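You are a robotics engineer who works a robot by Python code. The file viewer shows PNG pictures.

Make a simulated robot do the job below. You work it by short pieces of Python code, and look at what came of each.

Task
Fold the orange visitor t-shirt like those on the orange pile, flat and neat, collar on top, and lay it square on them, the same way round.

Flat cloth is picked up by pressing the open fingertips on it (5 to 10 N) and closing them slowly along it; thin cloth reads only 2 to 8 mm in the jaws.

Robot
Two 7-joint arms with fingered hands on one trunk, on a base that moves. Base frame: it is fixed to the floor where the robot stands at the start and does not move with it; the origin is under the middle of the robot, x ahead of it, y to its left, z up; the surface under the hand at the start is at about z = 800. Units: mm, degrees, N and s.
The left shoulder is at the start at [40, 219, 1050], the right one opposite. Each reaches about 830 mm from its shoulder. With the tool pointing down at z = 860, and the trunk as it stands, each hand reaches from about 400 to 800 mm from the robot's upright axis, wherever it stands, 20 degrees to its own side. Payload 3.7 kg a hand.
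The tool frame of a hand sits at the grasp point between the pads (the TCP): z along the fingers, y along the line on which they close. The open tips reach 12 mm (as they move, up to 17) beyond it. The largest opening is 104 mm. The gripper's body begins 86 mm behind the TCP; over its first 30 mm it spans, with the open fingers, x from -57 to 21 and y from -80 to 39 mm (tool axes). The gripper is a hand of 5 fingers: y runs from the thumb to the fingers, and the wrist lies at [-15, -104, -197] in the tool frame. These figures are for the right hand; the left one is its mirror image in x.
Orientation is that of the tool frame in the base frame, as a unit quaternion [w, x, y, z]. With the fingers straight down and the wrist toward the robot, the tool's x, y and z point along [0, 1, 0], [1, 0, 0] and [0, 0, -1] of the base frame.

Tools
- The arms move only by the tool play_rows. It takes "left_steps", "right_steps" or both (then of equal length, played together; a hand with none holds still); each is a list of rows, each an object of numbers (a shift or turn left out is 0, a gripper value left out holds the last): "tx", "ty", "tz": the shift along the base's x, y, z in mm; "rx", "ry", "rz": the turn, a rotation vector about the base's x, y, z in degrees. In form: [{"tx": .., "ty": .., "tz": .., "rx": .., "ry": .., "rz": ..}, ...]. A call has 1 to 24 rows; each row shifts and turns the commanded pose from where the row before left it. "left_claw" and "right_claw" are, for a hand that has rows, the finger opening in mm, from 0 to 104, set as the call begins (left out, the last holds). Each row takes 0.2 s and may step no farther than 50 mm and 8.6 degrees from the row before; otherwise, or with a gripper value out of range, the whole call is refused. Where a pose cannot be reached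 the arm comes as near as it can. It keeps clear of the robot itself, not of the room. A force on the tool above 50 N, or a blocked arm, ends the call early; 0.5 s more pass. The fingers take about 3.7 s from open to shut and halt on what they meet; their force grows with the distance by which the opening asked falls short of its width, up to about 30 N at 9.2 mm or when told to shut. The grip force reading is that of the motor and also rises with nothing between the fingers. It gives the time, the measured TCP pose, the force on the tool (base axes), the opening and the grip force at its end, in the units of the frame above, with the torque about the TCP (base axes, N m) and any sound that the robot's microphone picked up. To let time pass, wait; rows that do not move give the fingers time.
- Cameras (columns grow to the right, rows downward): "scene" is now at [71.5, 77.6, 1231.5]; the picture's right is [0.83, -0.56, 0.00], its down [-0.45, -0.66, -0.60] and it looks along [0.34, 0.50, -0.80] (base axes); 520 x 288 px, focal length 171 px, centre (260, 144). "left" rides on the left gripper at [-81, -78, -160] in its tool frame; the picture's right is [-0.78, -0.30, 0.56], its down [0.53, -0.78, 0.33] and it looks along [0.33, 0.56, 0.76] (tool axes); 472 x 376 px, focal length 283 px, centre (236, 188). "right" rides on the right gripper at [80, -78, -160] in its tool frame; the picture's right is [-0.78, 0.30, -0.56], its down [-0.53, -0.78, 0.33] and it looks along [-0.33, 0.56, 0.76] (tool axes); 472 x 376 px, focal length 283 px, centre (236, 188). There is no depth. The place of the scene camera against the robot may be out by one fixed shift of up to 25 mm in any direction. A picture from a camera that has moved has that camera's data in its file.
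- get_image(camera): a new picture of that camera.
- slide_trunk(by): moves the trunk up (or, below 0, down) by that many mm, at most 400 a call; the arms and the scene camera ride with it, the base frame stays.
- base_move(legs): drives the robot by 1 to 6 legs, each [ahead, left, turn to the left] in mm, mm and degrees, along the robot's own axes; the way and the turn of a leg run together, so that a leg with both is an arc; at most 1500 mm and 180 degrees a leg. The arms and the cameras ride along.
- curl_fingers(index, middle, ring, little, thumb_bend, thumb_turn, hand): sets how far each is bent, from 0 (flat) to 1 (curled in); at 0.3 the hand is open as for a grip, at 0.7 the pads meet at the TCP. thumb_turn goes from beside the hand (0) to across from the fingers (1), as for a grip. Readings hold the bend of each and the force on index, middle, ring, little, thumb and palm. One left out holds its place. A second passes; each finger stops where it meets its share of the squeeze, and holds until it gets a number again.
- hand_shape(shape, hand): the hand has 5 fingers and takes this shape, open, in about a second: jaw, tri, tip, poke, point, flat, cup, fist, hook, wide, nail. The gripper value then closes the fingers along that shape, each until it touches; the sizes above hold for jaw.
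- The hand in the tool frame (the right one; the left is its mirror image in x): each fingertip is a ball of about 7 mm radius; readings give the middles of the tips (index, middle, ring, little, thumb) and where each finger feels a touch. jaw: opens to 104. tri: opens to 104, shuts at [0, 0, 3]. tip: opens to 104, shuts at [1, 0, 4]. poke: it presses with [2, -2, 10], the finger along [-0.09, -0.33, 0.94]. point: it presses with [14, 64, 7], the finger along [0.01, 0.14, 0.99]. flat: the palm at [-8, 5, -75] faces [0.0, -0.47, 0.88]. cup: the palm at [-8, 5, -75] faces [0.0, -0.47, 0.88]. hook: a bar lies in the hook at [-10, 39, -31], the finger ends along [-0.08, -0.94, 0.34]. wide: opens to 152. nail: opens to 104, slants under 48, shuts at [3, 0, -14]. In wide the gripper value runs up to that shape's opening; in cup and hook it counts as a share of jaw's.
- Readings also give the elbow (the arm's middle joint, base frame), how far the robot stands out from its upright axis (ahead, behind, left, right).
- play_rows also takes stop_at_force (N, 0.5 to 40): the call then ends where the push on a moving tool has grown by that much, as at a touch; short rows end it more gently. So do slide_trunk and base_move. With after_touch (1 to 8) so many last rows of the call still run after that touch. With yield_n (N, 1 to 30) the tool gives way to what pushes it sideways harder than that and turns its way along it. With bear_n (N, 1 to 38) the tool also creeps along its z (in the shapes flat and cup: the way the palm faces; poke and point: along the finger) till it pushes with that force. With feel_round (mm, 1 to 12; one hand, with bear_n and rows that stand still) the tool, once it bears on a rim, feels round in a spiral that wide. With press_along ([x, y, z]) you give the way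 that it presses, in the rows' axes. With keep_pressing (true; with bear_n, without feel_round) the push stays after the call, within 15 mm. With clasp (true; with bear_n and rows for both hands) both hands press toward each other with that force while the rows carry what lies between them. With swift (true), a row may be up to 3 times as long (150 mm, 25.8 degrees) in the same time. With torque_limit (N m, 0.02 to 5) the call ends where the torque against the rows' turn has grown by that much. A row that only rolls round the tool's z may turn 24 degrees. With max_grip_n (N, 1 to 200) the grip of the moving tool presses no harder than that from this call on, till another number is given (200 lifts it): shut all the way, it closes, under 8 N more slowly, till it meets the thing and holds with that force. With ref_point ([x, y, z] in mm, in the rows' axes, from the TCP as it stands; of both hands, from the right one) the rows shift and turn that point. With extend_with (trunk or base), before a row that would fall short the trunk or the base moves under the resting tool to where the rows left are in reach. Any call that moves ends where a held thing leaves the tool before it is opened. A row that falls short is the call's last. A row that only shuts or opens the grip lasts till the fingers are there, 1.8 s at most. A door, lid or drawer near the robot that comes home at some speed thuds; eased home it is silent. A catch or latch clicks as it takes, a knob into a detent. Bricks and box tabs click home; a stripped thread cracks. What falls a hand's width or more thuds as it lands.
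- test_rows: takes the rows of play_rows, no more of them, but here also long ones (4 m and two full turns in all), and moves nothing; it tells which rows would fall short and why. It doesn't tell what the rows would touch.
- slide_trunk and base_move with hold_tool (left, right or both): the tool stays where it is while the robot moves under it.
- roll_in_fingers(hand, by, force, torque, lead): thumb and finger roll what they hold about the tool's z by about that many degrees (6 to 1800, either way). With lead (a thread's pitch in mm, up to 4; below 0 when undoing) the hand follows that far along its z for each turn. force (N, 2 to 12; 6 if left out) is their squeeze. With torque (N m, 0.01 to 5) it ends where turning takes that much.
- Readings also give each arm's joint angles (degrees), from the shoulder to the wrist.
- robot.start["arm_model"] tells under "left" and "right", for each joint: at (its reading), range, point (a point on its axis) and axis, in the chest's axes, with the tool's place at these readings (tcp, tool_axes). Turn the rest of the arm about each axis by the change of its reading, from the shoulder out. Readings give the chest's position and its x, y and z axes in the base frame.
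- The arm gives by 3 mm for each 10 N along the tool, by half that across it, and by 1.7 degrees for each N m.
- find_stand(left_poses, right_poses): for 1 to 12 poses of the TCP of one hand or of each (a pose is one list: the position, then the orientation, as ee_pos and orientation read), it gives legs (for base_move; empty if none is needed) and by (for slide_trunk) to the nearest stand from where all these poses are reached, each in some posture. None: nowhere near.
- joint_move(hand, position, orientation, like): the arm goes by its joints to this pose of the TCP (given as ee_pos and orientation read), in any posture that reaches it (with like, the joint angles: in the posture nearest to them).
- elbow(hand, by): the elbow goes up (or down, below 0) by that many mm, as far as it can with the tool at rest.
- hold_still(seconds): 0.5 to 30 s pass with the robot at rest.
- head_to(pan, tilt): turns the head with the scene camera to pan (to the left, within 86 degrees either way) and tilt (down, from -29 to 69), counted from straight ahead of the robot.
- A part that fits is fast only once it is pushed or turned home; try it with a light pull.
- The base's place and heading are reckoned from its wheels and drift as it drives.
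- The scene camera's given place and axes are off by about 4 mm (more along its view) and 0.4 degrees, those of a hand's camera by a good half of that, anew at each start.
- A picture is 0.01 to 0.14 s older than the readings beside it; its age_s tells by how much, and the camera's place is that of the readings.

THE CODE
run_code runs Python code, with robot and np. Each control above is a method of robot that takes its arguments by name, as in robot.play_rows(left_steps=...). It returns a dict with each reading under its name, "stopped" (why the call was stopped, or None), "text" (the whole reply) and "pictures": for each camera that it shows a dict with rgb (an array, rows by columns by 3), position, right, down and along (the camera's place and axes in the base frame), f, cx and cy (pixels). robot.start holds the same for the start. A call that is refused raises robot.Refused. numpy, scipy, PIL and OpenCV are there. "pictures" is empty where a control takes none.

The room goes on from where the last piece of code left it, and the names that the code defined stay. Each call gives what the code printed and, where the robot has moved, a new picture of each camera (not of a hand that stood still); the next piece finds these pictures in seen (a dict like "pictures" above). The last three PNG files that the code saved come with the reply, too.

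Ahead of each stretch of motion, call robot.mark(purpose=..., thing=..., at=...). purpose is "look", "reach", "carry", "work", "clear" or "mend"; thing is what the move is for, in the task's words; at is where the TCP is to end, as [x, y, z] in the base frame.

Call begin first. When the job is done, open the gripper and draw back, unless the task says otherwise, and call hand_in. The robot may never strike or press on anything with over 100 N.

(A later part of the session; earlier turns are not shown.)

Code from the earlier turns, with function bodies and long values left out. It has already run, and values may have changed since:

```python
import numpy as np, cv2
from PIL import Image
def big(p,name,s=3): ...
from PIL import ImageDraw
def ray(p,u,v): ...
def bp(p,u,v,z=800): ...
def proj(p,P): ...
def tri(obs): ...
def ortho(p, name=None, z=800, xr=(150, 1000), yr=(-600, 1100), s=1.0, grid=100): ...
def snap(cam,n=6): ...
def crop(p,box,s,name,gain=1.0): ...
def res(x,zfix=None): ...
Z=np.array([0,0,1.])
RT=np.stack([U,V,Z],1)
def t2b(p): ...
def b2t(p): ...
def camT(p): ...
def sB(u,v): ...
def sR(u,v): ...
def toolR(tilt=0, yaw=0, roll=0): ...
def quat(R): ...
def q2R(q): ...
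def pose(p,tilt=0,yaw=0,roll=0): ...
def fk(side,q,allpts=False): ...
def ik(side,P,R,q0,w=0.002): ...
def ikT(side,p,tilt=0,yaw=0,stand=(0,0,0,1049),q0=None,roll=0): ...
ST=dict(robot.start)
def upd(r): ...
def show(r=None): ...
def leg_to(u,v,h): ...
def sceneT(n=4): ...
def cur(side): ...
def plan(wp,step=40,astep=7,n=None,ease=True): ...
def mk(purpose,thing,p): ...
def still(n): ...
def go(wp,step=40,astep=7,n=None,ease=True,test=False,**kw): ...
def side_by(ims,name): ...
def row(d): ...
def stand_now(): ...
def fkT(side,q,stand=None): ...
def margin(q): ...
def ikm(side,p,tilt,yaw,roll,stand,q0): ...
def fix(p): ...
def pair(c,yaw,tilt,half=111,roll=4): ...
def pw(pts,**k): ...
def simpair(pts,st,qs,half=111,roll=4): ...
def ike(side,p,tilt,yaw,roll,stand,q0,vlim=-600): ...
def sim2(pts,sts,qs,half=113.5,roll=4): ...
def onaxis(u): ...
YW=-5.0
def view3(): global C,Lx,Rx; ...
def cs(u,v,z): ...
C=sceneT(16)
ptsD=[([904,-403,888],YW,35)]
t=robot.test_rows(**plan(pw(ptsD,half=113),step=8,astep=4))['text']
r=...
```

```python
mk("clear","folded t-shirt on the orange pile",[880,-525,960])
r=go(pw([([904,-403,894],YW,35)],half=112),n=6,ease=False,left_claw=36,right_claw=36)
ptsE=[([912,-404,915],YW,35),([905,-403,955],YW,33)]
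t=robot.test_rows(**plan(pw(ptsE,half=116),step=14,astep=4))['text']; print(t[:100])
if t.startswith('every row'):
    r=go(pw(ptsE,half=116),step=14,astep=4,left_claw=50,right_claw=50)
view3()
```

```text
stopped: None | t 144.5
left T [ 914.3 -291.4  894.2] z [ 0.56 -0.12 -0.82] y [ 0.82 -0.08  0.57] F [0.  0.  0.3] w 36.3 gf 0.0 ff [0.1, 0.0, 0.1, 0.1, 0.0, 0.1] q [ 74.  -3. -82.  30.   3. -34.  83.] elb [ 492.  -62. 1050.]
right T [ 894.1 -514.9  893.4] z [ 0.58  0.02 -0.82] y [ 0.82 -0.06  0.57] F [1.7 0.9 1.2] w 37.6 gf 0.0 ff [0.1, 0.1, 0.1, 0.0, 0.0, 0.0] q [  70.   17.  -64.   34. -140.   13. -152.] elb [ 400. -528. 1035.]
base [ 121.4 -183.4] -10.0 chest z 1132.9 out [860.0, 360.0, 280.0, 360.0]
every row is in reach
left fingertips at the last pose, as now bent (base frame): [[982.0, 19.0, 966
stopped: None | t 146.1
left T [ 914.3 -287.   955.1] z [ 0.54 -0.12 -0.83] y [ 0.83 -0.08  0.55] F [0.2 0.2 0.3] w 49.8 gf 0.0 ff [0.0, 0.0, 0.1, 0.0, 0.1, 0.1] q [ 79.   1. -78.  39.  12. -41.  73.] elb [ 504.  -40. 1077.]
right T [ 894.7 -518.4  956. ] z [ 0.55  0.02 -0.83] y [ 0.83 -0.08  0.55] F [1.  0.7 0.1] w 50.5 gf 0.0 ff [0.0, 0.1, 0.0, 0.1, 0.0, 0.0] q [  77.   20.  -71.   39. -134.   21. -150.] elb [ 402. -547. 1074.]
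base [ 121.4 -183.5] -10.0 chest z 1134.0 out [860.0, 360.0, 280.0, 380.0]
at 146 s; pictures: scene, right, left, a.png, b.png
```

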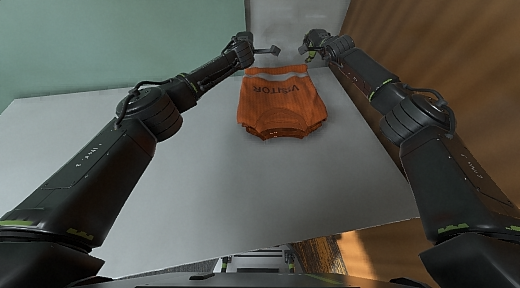

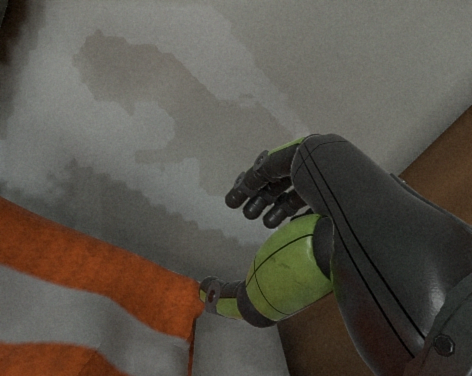

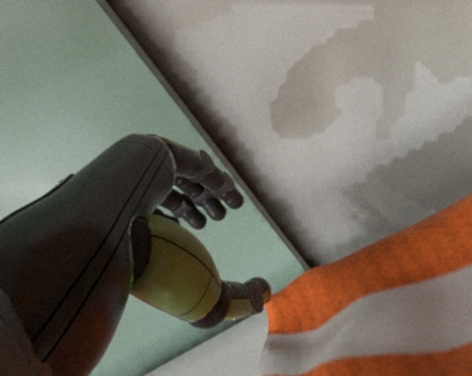

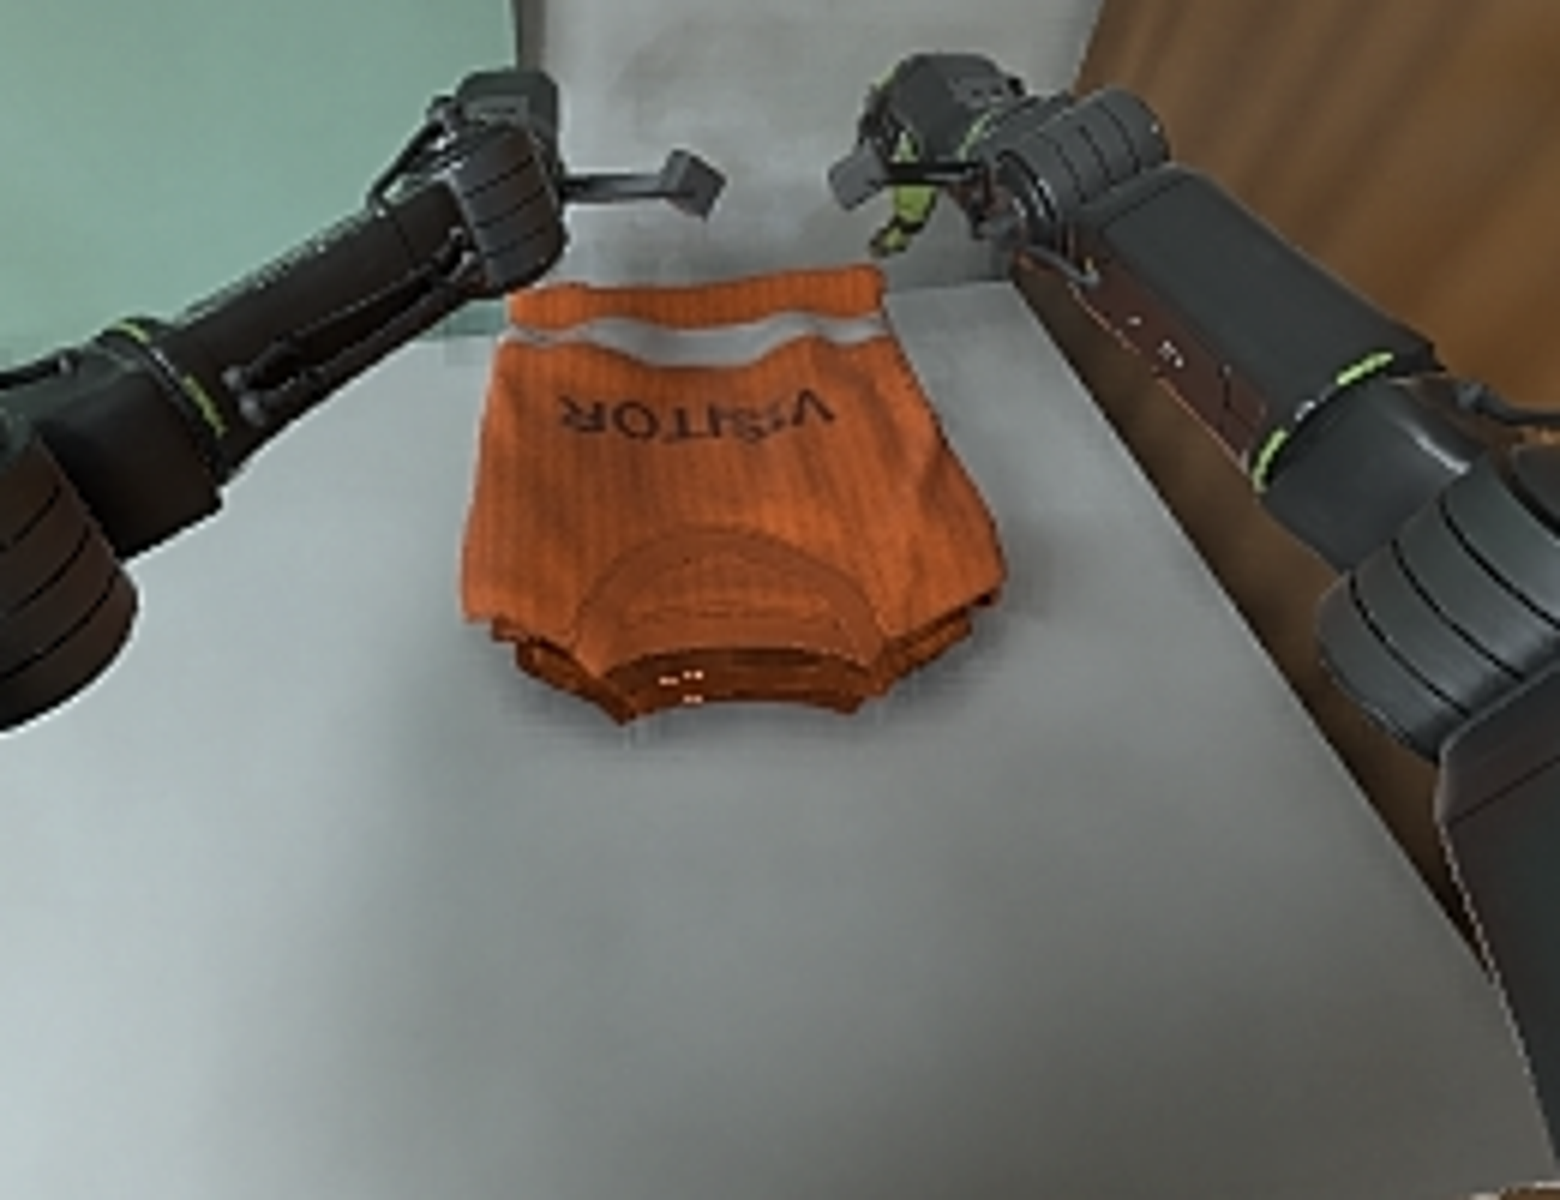

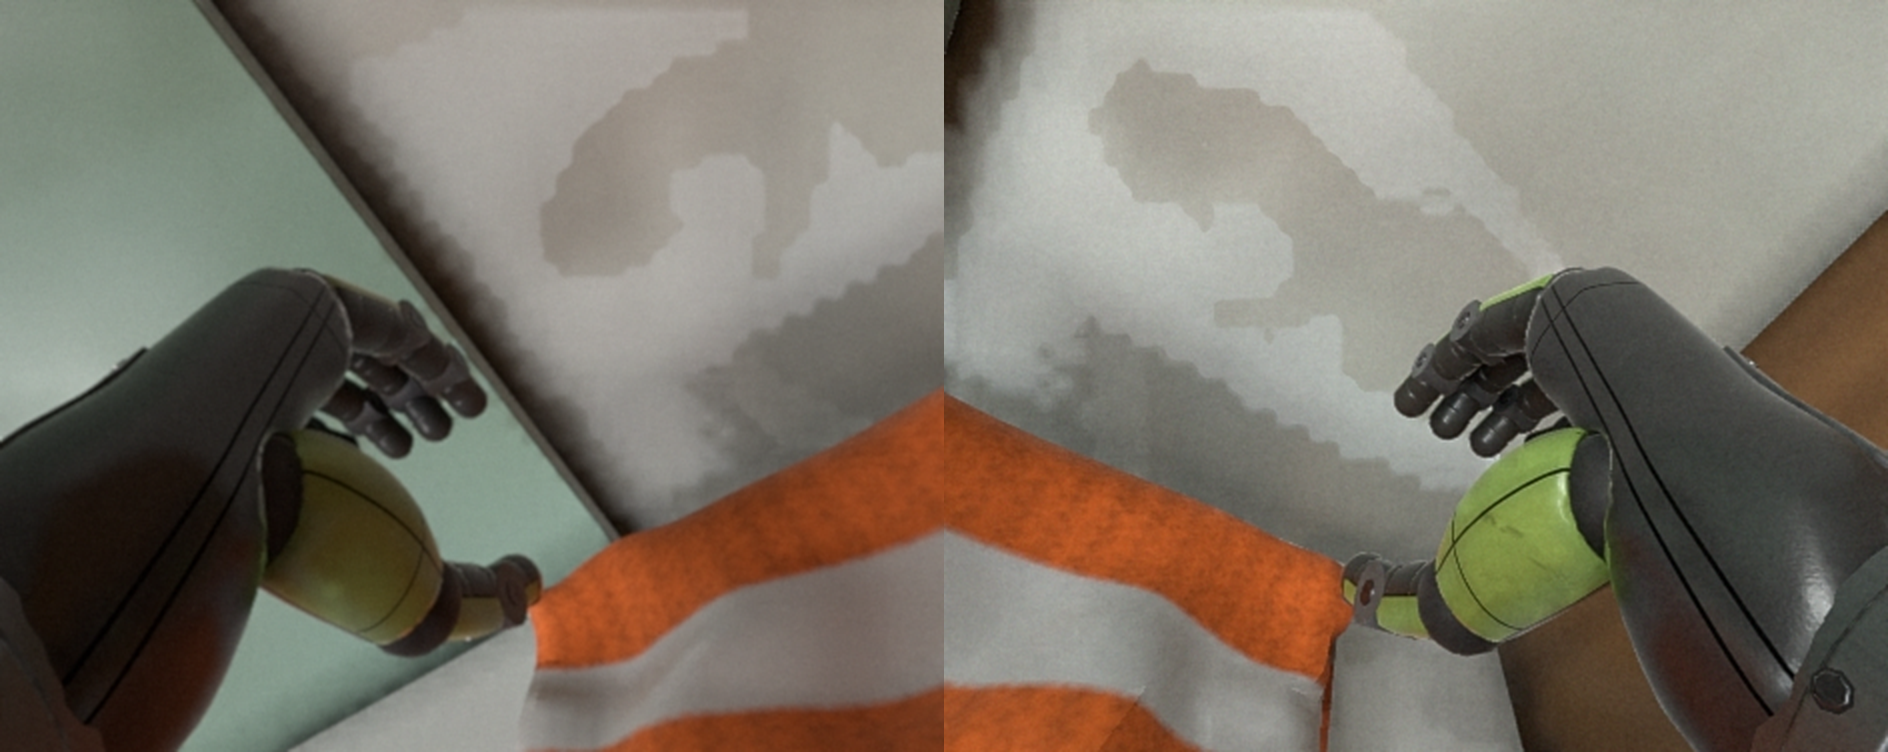

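```python
V1=dict(C=C,L=Lx,R=Rx)
def s6(p,u,v): return (p,160+u/6,20+v/6)
print('crease L',tri([s6(C,508,295),(Lx,530/2,607/2)]),'crease R',tri([s6(C,880,268),(Rx,401/2,570/2)]))
print('stripe far edge L',tri([s6(C,510,325),(Lx,537/2,668/2)]),'R',tri([s6(C,882,313),(Rx,380/2,680/2)]))
mk("clear","folded t-shirt on the orange pile",[760,-495,956])
r=robot.base_move(legs=[[-140,0,0]]); show(r)
view3(); V2=dict(C=C,L=Lx,R=Rx)
```

```text
crease L (array([ 923.39908878, -264.70916904,  889.56846298]), [0.2, 0.2]) crease R (array([ 923.61453576, -545.80256025,  880.12411776]), [4.0, 4.0])
stripe far edge L (array([ 899.6302308 , -261.58380551,  883.09771946]), [1.7, 1.7]) R (array([ 871.24386939, -534.21881354,  878.42072165]), [0.2, 0.2])
stopped: None | t 148.0
left T [ 774.4 -263.2  954.9] z [ 0.54 -0.12 -0.83] y [ 0.83 -0.08  0.55] F [-0.  -0.3  0.3] w 49.8 gf 0.0 ff [0.0, 0.1, 0.0, 0.0, 0.0, 0.0] q [ 79.   1. -78.  39.  12. -41.  73.] elb [ 364.  -16. 1077.]
right T [ 755.2 -494.5  954.9] z [ 0.55  0.02 -0.83] y [ 0.83 -0.08  0.55] F [1.1 0.5 0.2] w 50.2 gf 0.1 ff [0.1, 0.0, 0.1, 0.0, 0.0, 0.0] q [  77.   20.  -71.   39. -134.   21. -150.] elb [ 262. -523. 1074.]
base [ -17.1 -156. ] -9.8 chest z 1133.8 out [860.0, 360.0, 280.0, 380.0]
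at 148 s; pictures: scene, right, left, a.png, b.png
```

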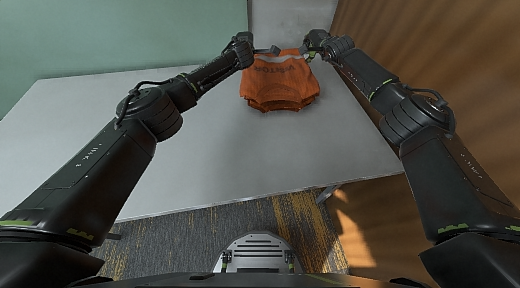

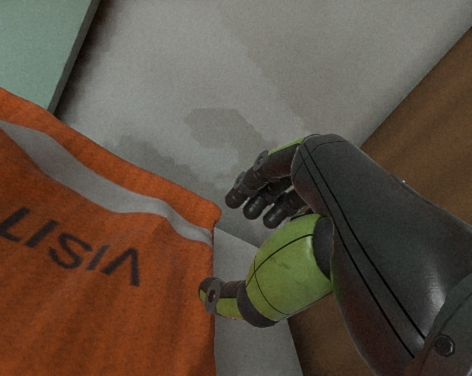

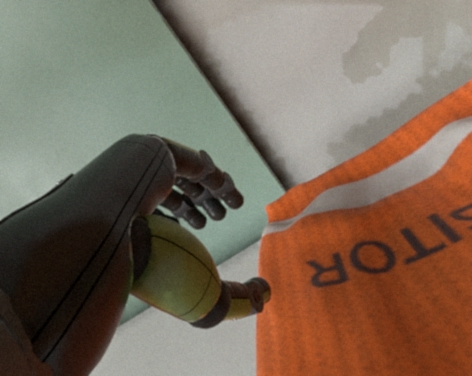

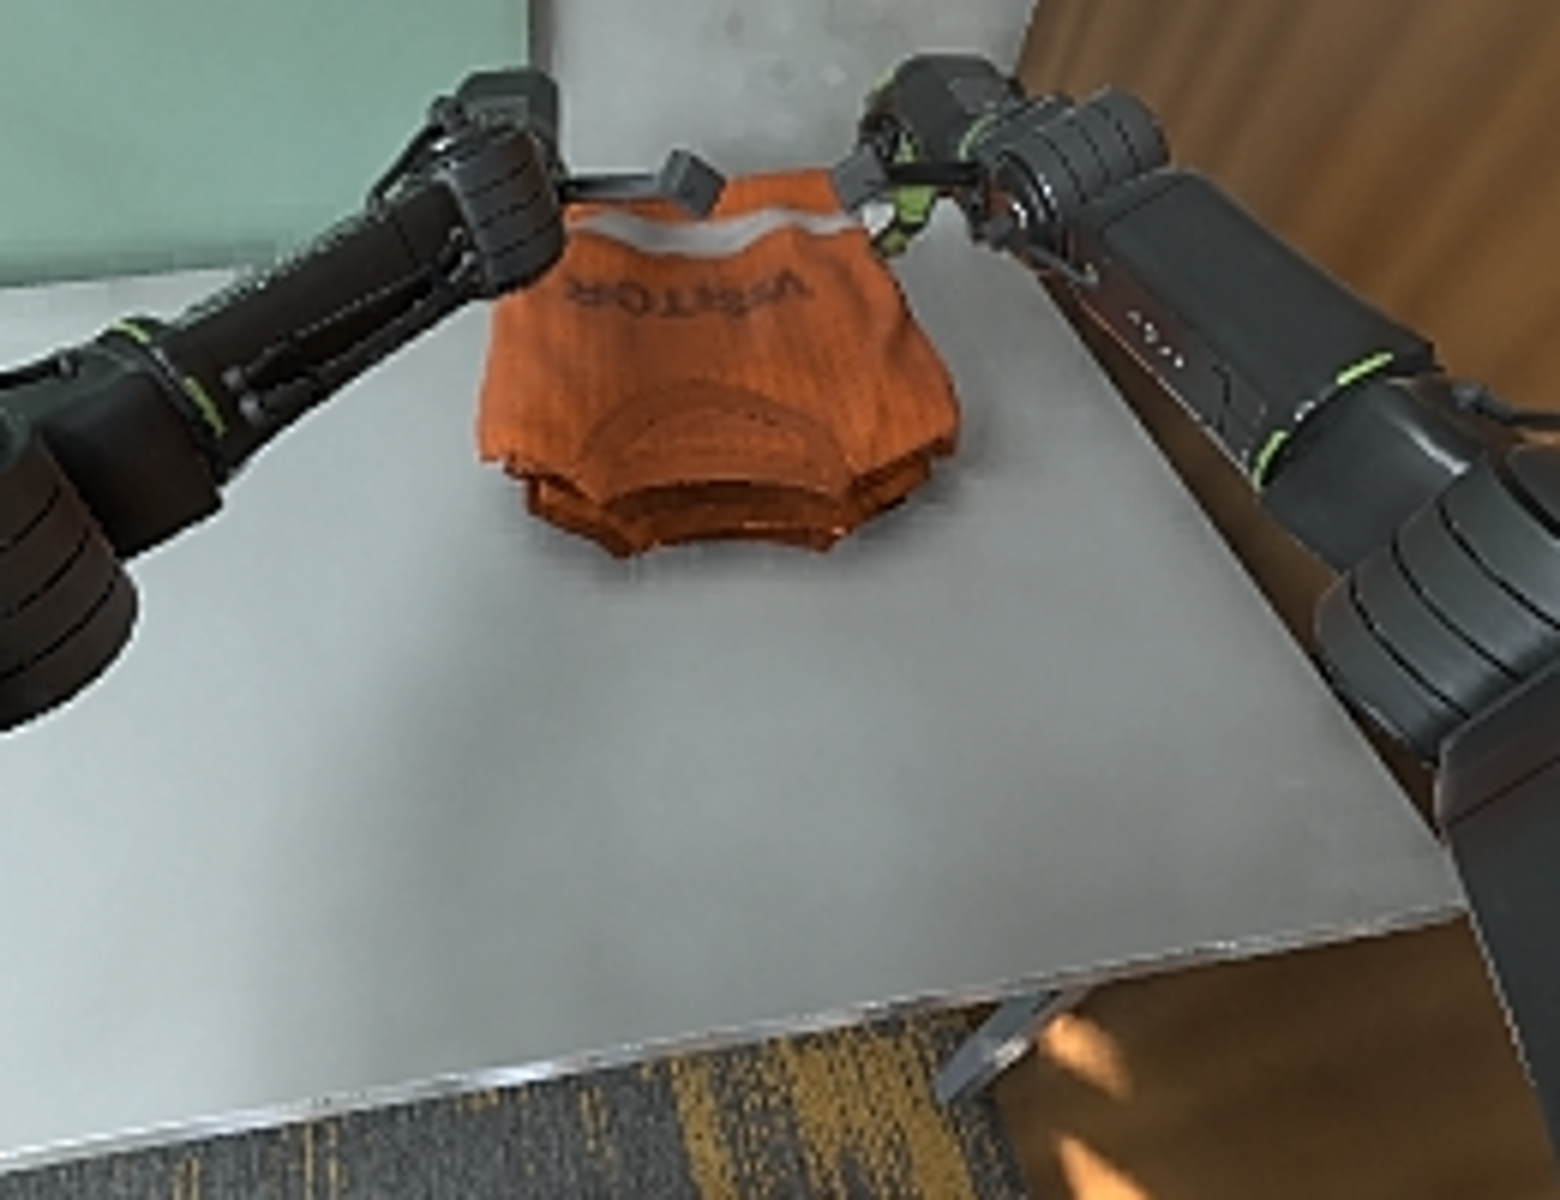

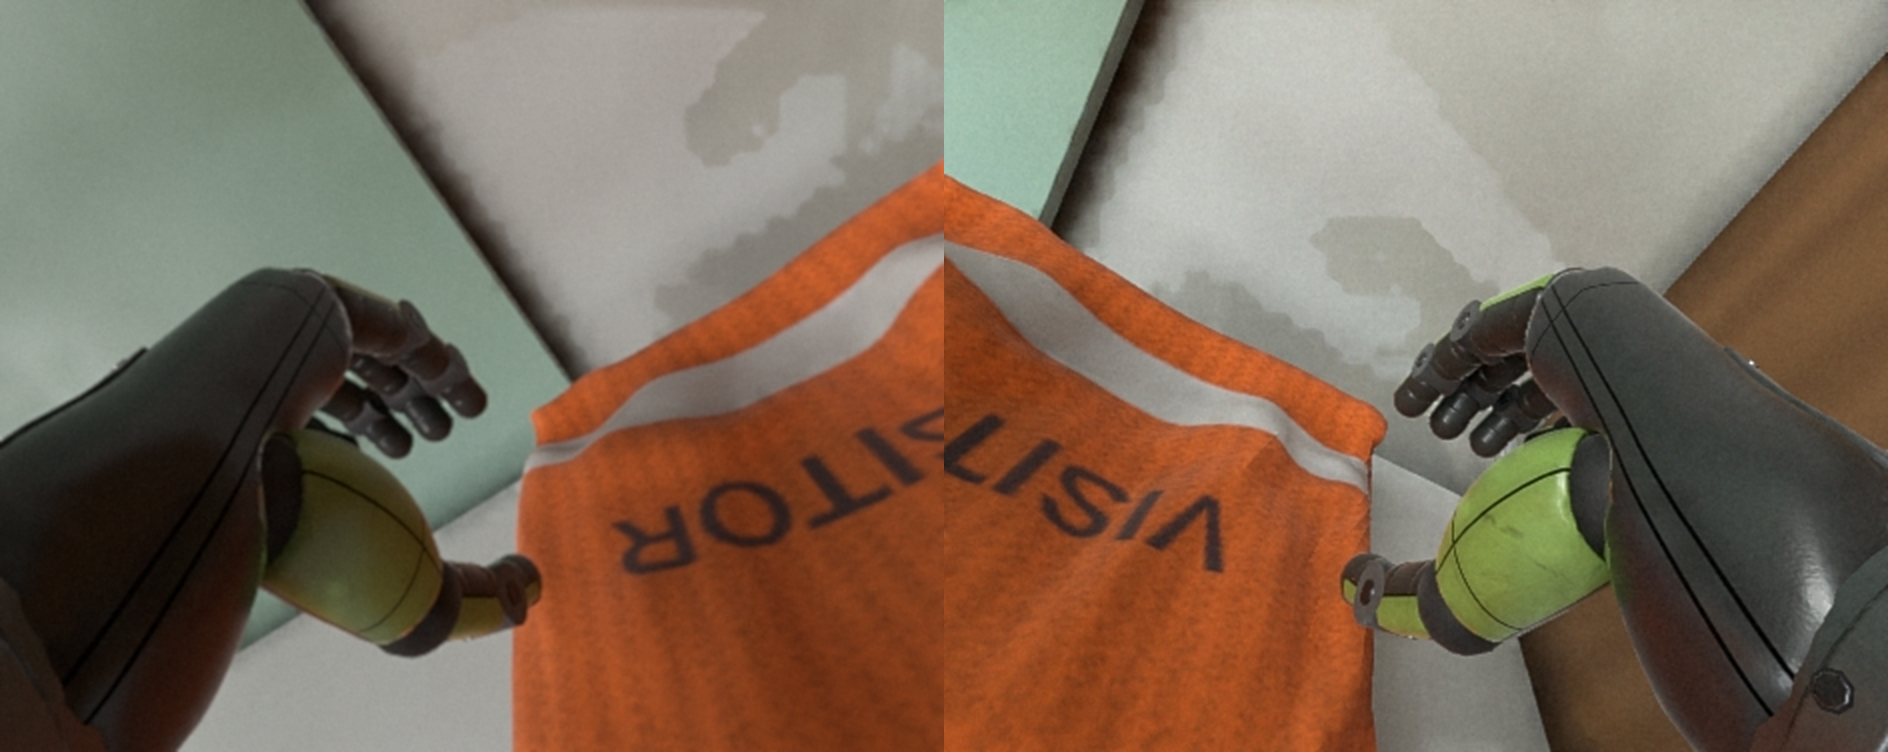

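```python
mk("mend","t-shirt's spread shoulder folds",[495,-275,895])
wpl={'left':[([620,-255,955],toolR(38,-8,-2)),([530,-265,930],toolR(46,-14,0)),([490,-275,893],toolR(52,-18,0))]}
t=robot.test_rows(**plan(wpl,step=35))['text']; print(t[:100])
if t.startswith('every row'): r=go(wpl,step=35)
Lx=camT(snap('left',10)); C=sceneT(8); V3=dict(C=C,L=Lx)
big(Lx,'a.png',3); crop(C,(200,30,350,140),10,'b.png',1.5)
```

```text
every row is in reach
left fingertips at the last pose, as now bent (base frame): [[575.0, -110.0, 9
stopped: None | t 151.0
left T [ 490.1 -275.   892.9] z [ 0.75 -0.25 -0.62] y [ 0.59 -0.19  0.78] F [-0.   0.2  0.3] w 49.8 gf 0.0 ff [0.1, 0.1, 0.0, 0.1, 0.0, 0.1] q [ 58.  20. -96. 109. -33. -84.  95.] elb [330.  96. 972.]
right T [ 755.1 -494.   955.1] z [ 0.55  0.02 -0.83] y [ 0.83 -0.08  0.55] F [0.9 0.8 0.1] w 50.2 gf 0.0 ff [0.0, 0.1, 0.1, 0.0, 0.0, 0.0] q [  77.   20.  -71.   39. -133.   21. -150.] elb [ 263. -522. 1073.]
base [ -17.1 -156. ] -9.8 chest z 1132.7 out [860.0, 360.0, 370.0, 380.0]
at 151 s; pictures: scene, left, a.png, b.png
```

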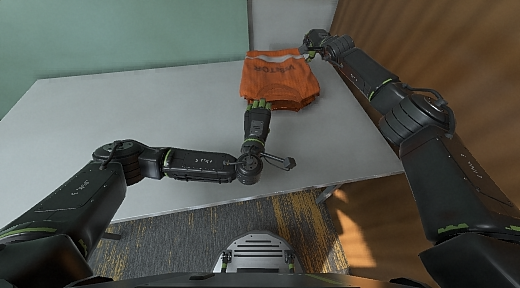

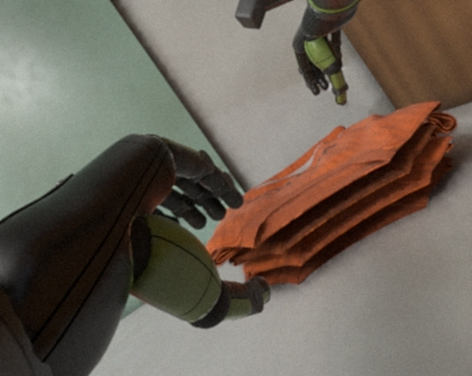

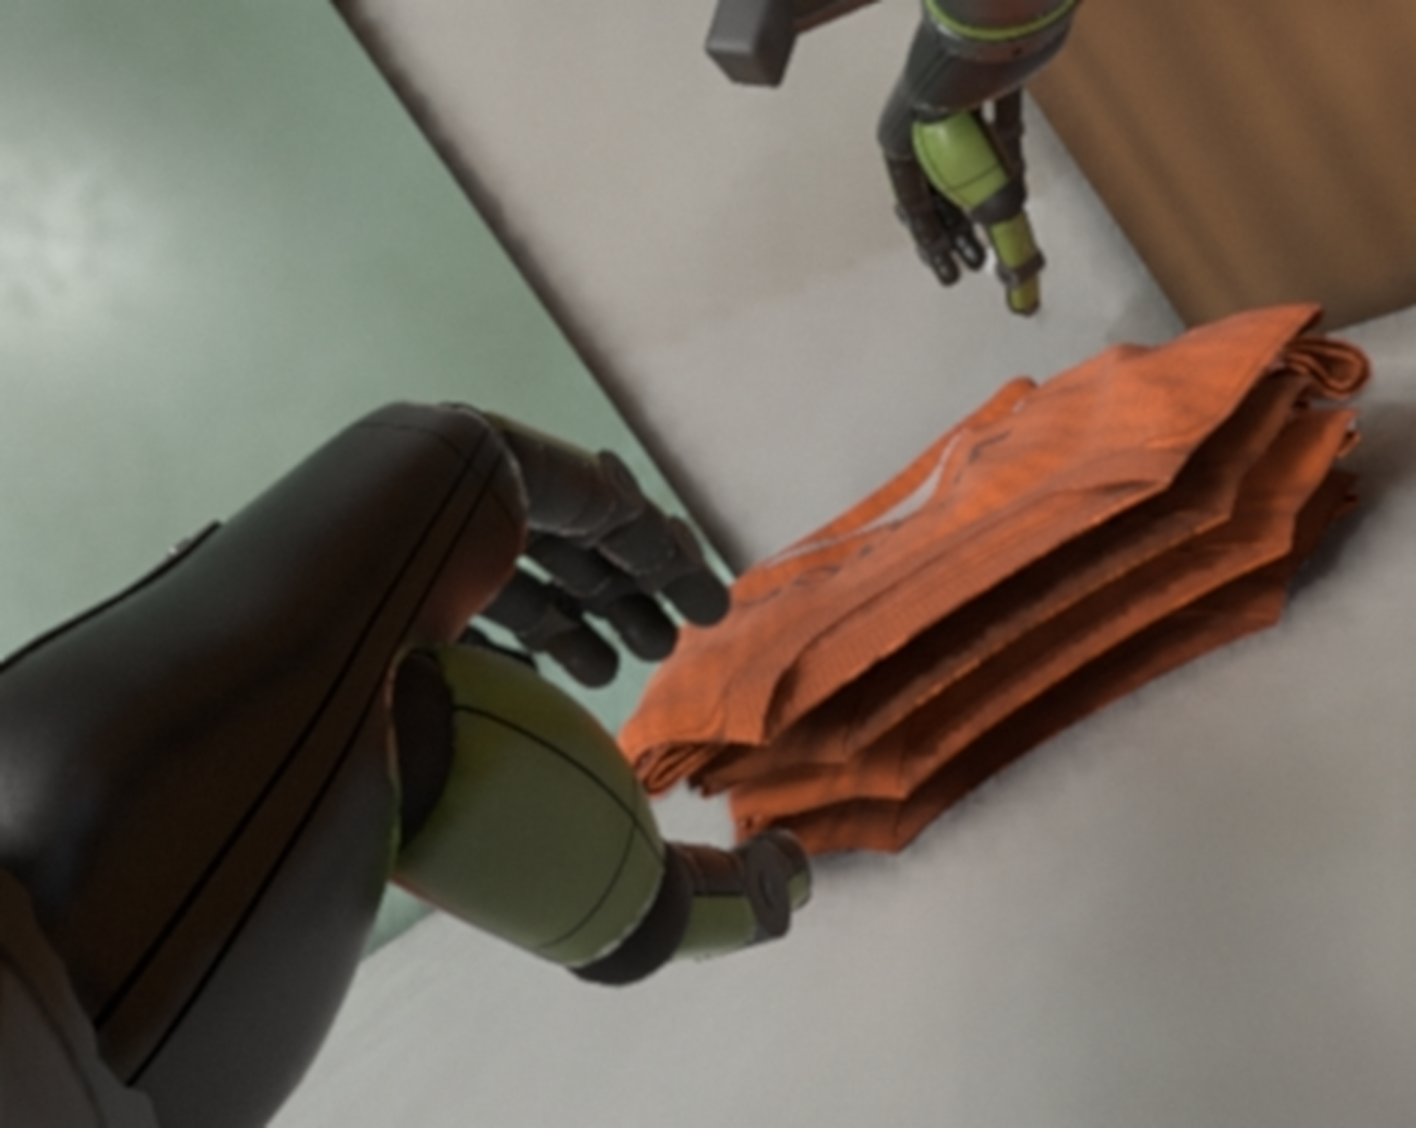

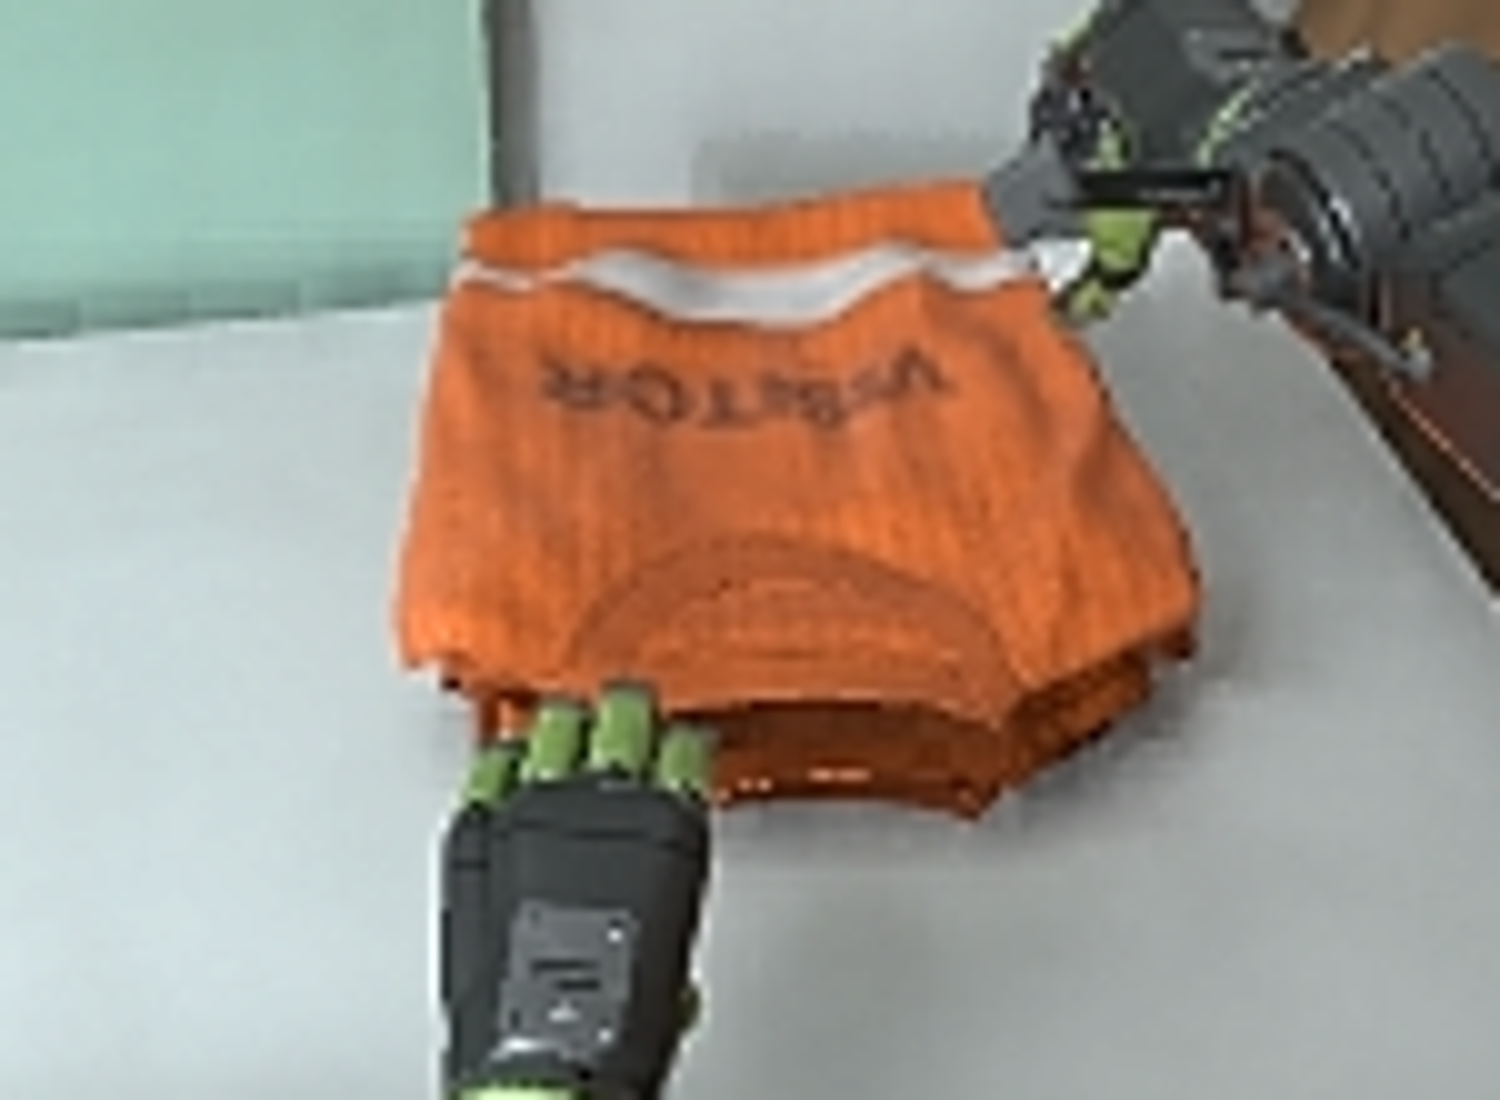

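```python
PA=np.radians(-6.3); PX=np.array([np.cos(PA),np.sin(PA),0]); PY=np.array([-np.sin(PA),np.cos(PA),0]); PO=np.array([757,-381.1,0])
def p2t(a,b,z): return PO+PX*a+PY*b+Z*z
def t2p(p): d=np.asarray(p,float)-PO; return np.array([d@PX,d@PY,d[2]])
def front(p,a,name=None,br=(-200,200),zr=(770,930),s=4,gain=1.5,grid=20):
    bs=np.arange(br[1],br[0],-1/s); zs=np.arange(zr[1],zr[0],-1/s); Zz,Bb=np.meshgrid(zs,bs,indexing='ij')
    P=PO+PX*a+Bb[...,None]*PY+Zz[...,None]*Z
    uv,d=proj(p,P); uv=uv-0.5; uv[d<=1]=-100
    im=cv2.remap(p['rgb'],uv[...,0].astype(np.float32),uv[...,1].astype(np.float32),cv2.INTER_CUBIC)
    im=(255*np.clip(im/255.*gain,0,1)**0.8).astype(np.uint8)
    I=Image.fromarray(im); dr=ImageDraw.Draw(I,'RGBA')
    for b in range(br[0],br[1],grid): c=(br[1]-b)*s; dr.line([(c,0),(c,I.height)],fill=(0,255,255,45)); dr.text((c+2,2),str(b),fill=(255,255,0,255))
    for z in range(zr[0]+10,zr[1],grid): c=(zr[1]-z)*s; dr.line([(0,c),(I.width,c)],fill=(0,255,255,45)); dr.text((2,c),str(z),fill=(255,255,0,255))
    if name: I.save(name)
    return I
def camP(p):
    q=dict(p); M=np.stack([PX,PY,Z]); q['position']=t2p(p['position'])
    for k in('right','down','along'): q[k]=M@p[k]
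    return q
Lx=camT(snap('left',20)); V3['L']=Lx
print(t2p(Lx['position']).round())
front(Lx,-140,'a.png',gain=1.4)
crop(Lx,(400,85,472,180),12,'b.png',1.8); crop(Lx,(195,225,285,295),14,'c.png',1.8)
def s10(u,v): return (C,200+u/10,30+v/10)
for n,a,b in [('tipR mine',(1170/3,484/3),(1010,715)),('shR top',(1320/3,305/3),(1195,620)),('hem loop R',(1365/3,370/3),(1190,655)),('shL',(648/3,795/3),(410,668)),('pile tipR bottom',(1280/3,624/3),(972,820))]:
    X,e=tri([(Lx,)+a,s10(*b)]); print(n,t2p(X).round(),e)
```

```text
[-464.   32.  931.]
tipR mine [-169.  -73.  855.] [4.3, 4.3]
shR top [-136. -156.  871.] [0.8, 0.8]
hem loop R [-119. -167.  837.] [1.5, 1.5]
shL [-121.  160.  852.] [3.2, 3.2]
pile tipR bottom [-170.  -72.  796.] [0.3, 0.3]
at 151 s; pictures: a.png, b.png, c.png
```

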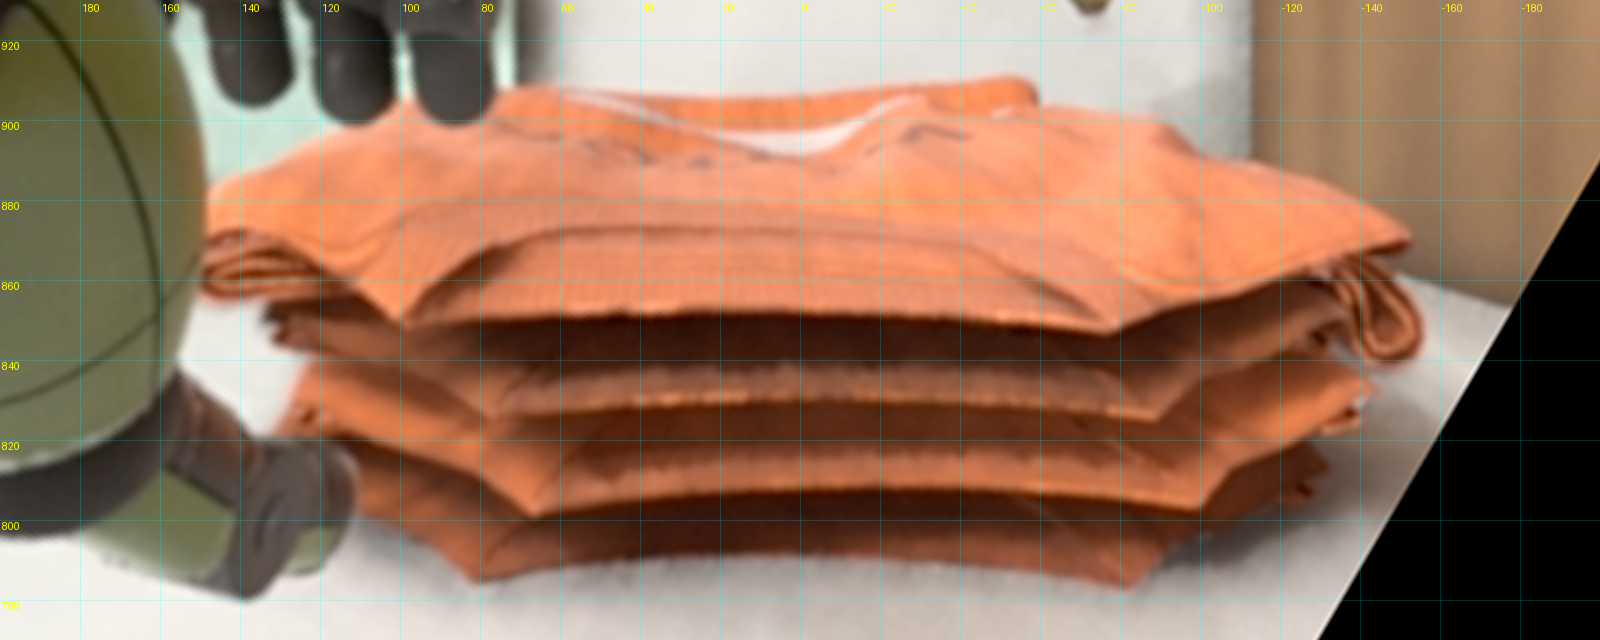

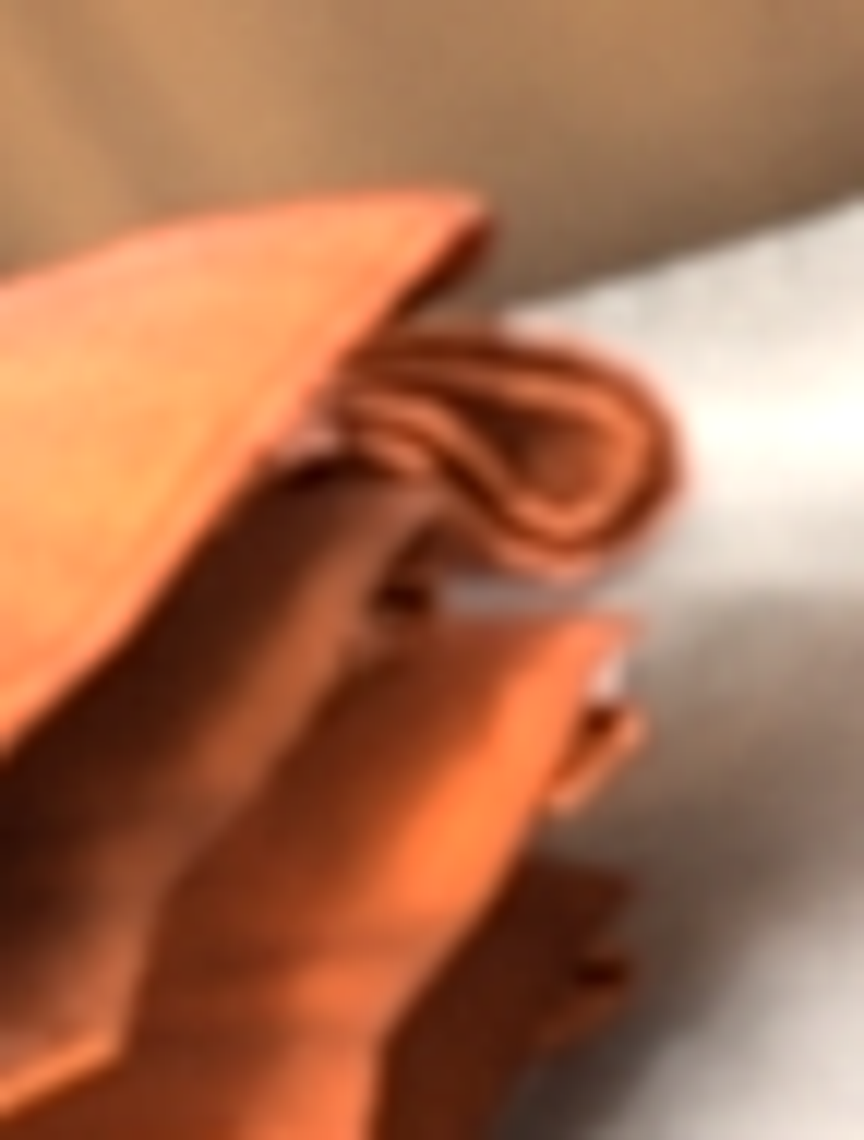

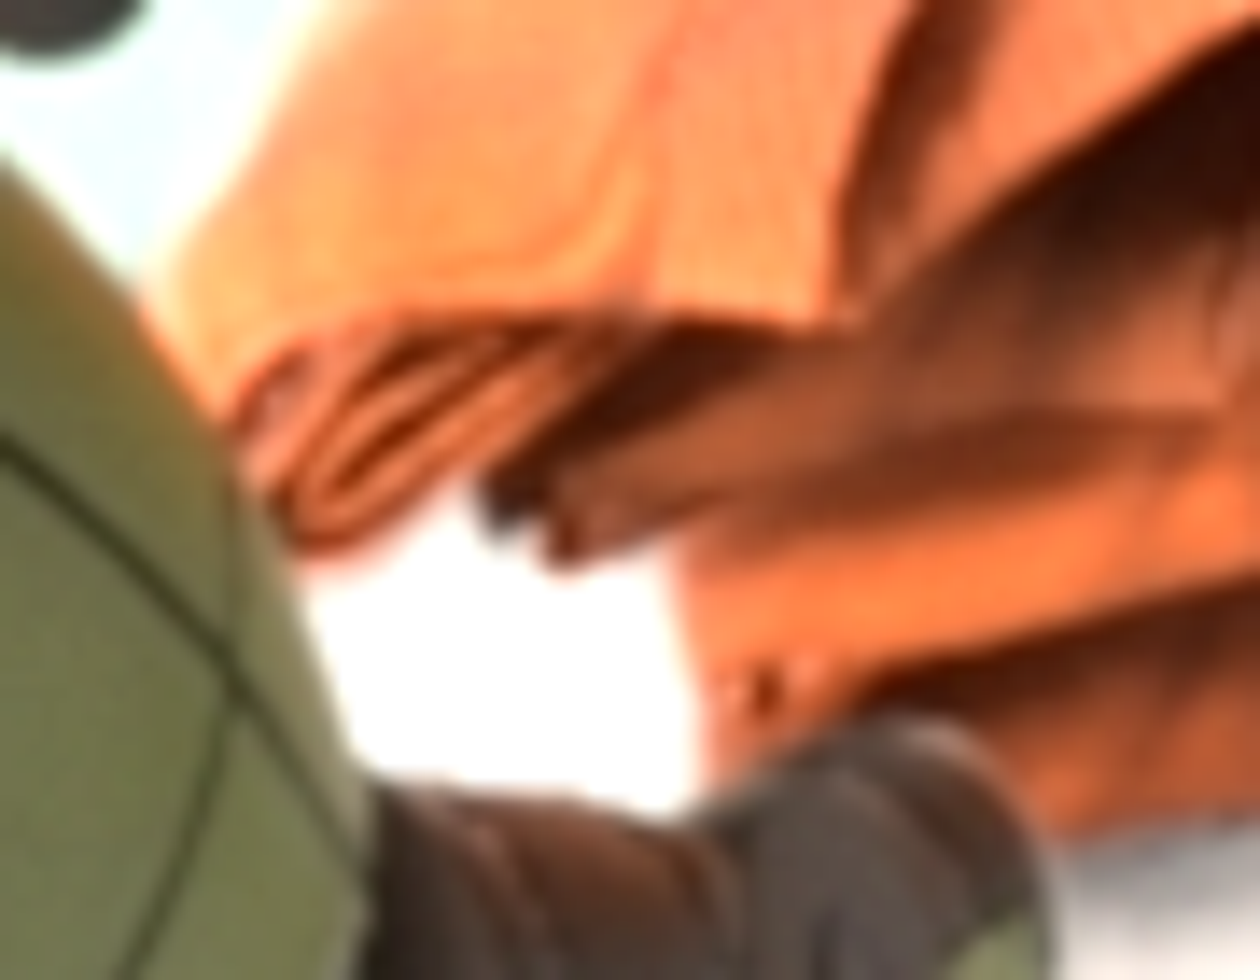

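```python
mk("mend","t-shirt's spread side folds",[590,-160,800])
r=robot.hand_shape(shape='flat',hand='left'); upd(r)
r=robot.hand_shape(shape='flat',hand='right'); show(r)
print(ST['left_fingertips'],ST['left_bend']); print(ST['right_fingertips'],ST['right_bend'])
Rl=RT.T@toolR(28)
print('right tips, level palm (fwd,left,up):',[ (Rl@np.array(t)).round().tolist() for t in ST['right_fingertips']])
Lx=camT(snap('left',6)); C=sceneT(6); big(Lx,'a.png',3); crop(C,(180,10,380,190),7,'b.png',1.4)
```

```text
stopped: None | t 152.8
left T [ 491.3 -275.1  893. ] z [ 0.75 -0.25 -0.62] y [ 0.59 -0.19  0.78] F [0.1 0.1 0.3] w 0.0 gf 0.1 ff [0.1, 0.0, 0.0, 0.0, 0.1, 0.0] q [ 59.  20. -96. 109. -33. -84.  96.] elb [330.  96. 973.]
right T [ 755.1 -493.9  955.2] z [ 0.55  0.02 -0.84] y [ 0.83 -0.08  0.55] F [0.8 0.6 0.2] w 96.0 gf 0.0 ff [0.0, 0.1, 0.0, 0.0, 0.0, 0.0] q [  77.   20.  -71.   39. -133.   21. -150.] elb [ 263. -522. 1073.]
base [ -17.1 -156. ] -9.8 chest z 1132.7 out [910.0, 360.0, 370.0, 380.0]
[[-12.1, 95.6, -24.9], [9.4, 106.2, -20.6], [33.2, 97.7, -23.9], [54.7, 75.4, -36.8], [-41.2, 57.2, -47.5]] [0.0, 0.0, 0.0, 0.0, 0.7, 0.0]
[[11.5, 94.4, -23.1], [-10.6, 104.1, -16.7], [-31.7, 91.6, -18.0], [-53.6, 71.1, -31.4], [47.5, 53.6, -47.1]] [0.02, 0.02, 0.05, 0.09, 0.34, 0.09]
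right tips, level palm (fwd,left,up): [[73.0, 12.0, 65.0], [84.0, -11.0, 64.0], [72.0, -32.0, 59.0], [48.0, -54.0, 61.0], [25.0, 48.0, 67.0]]
at 153 s; pictures: scene, right, left, a.png, b.png
```

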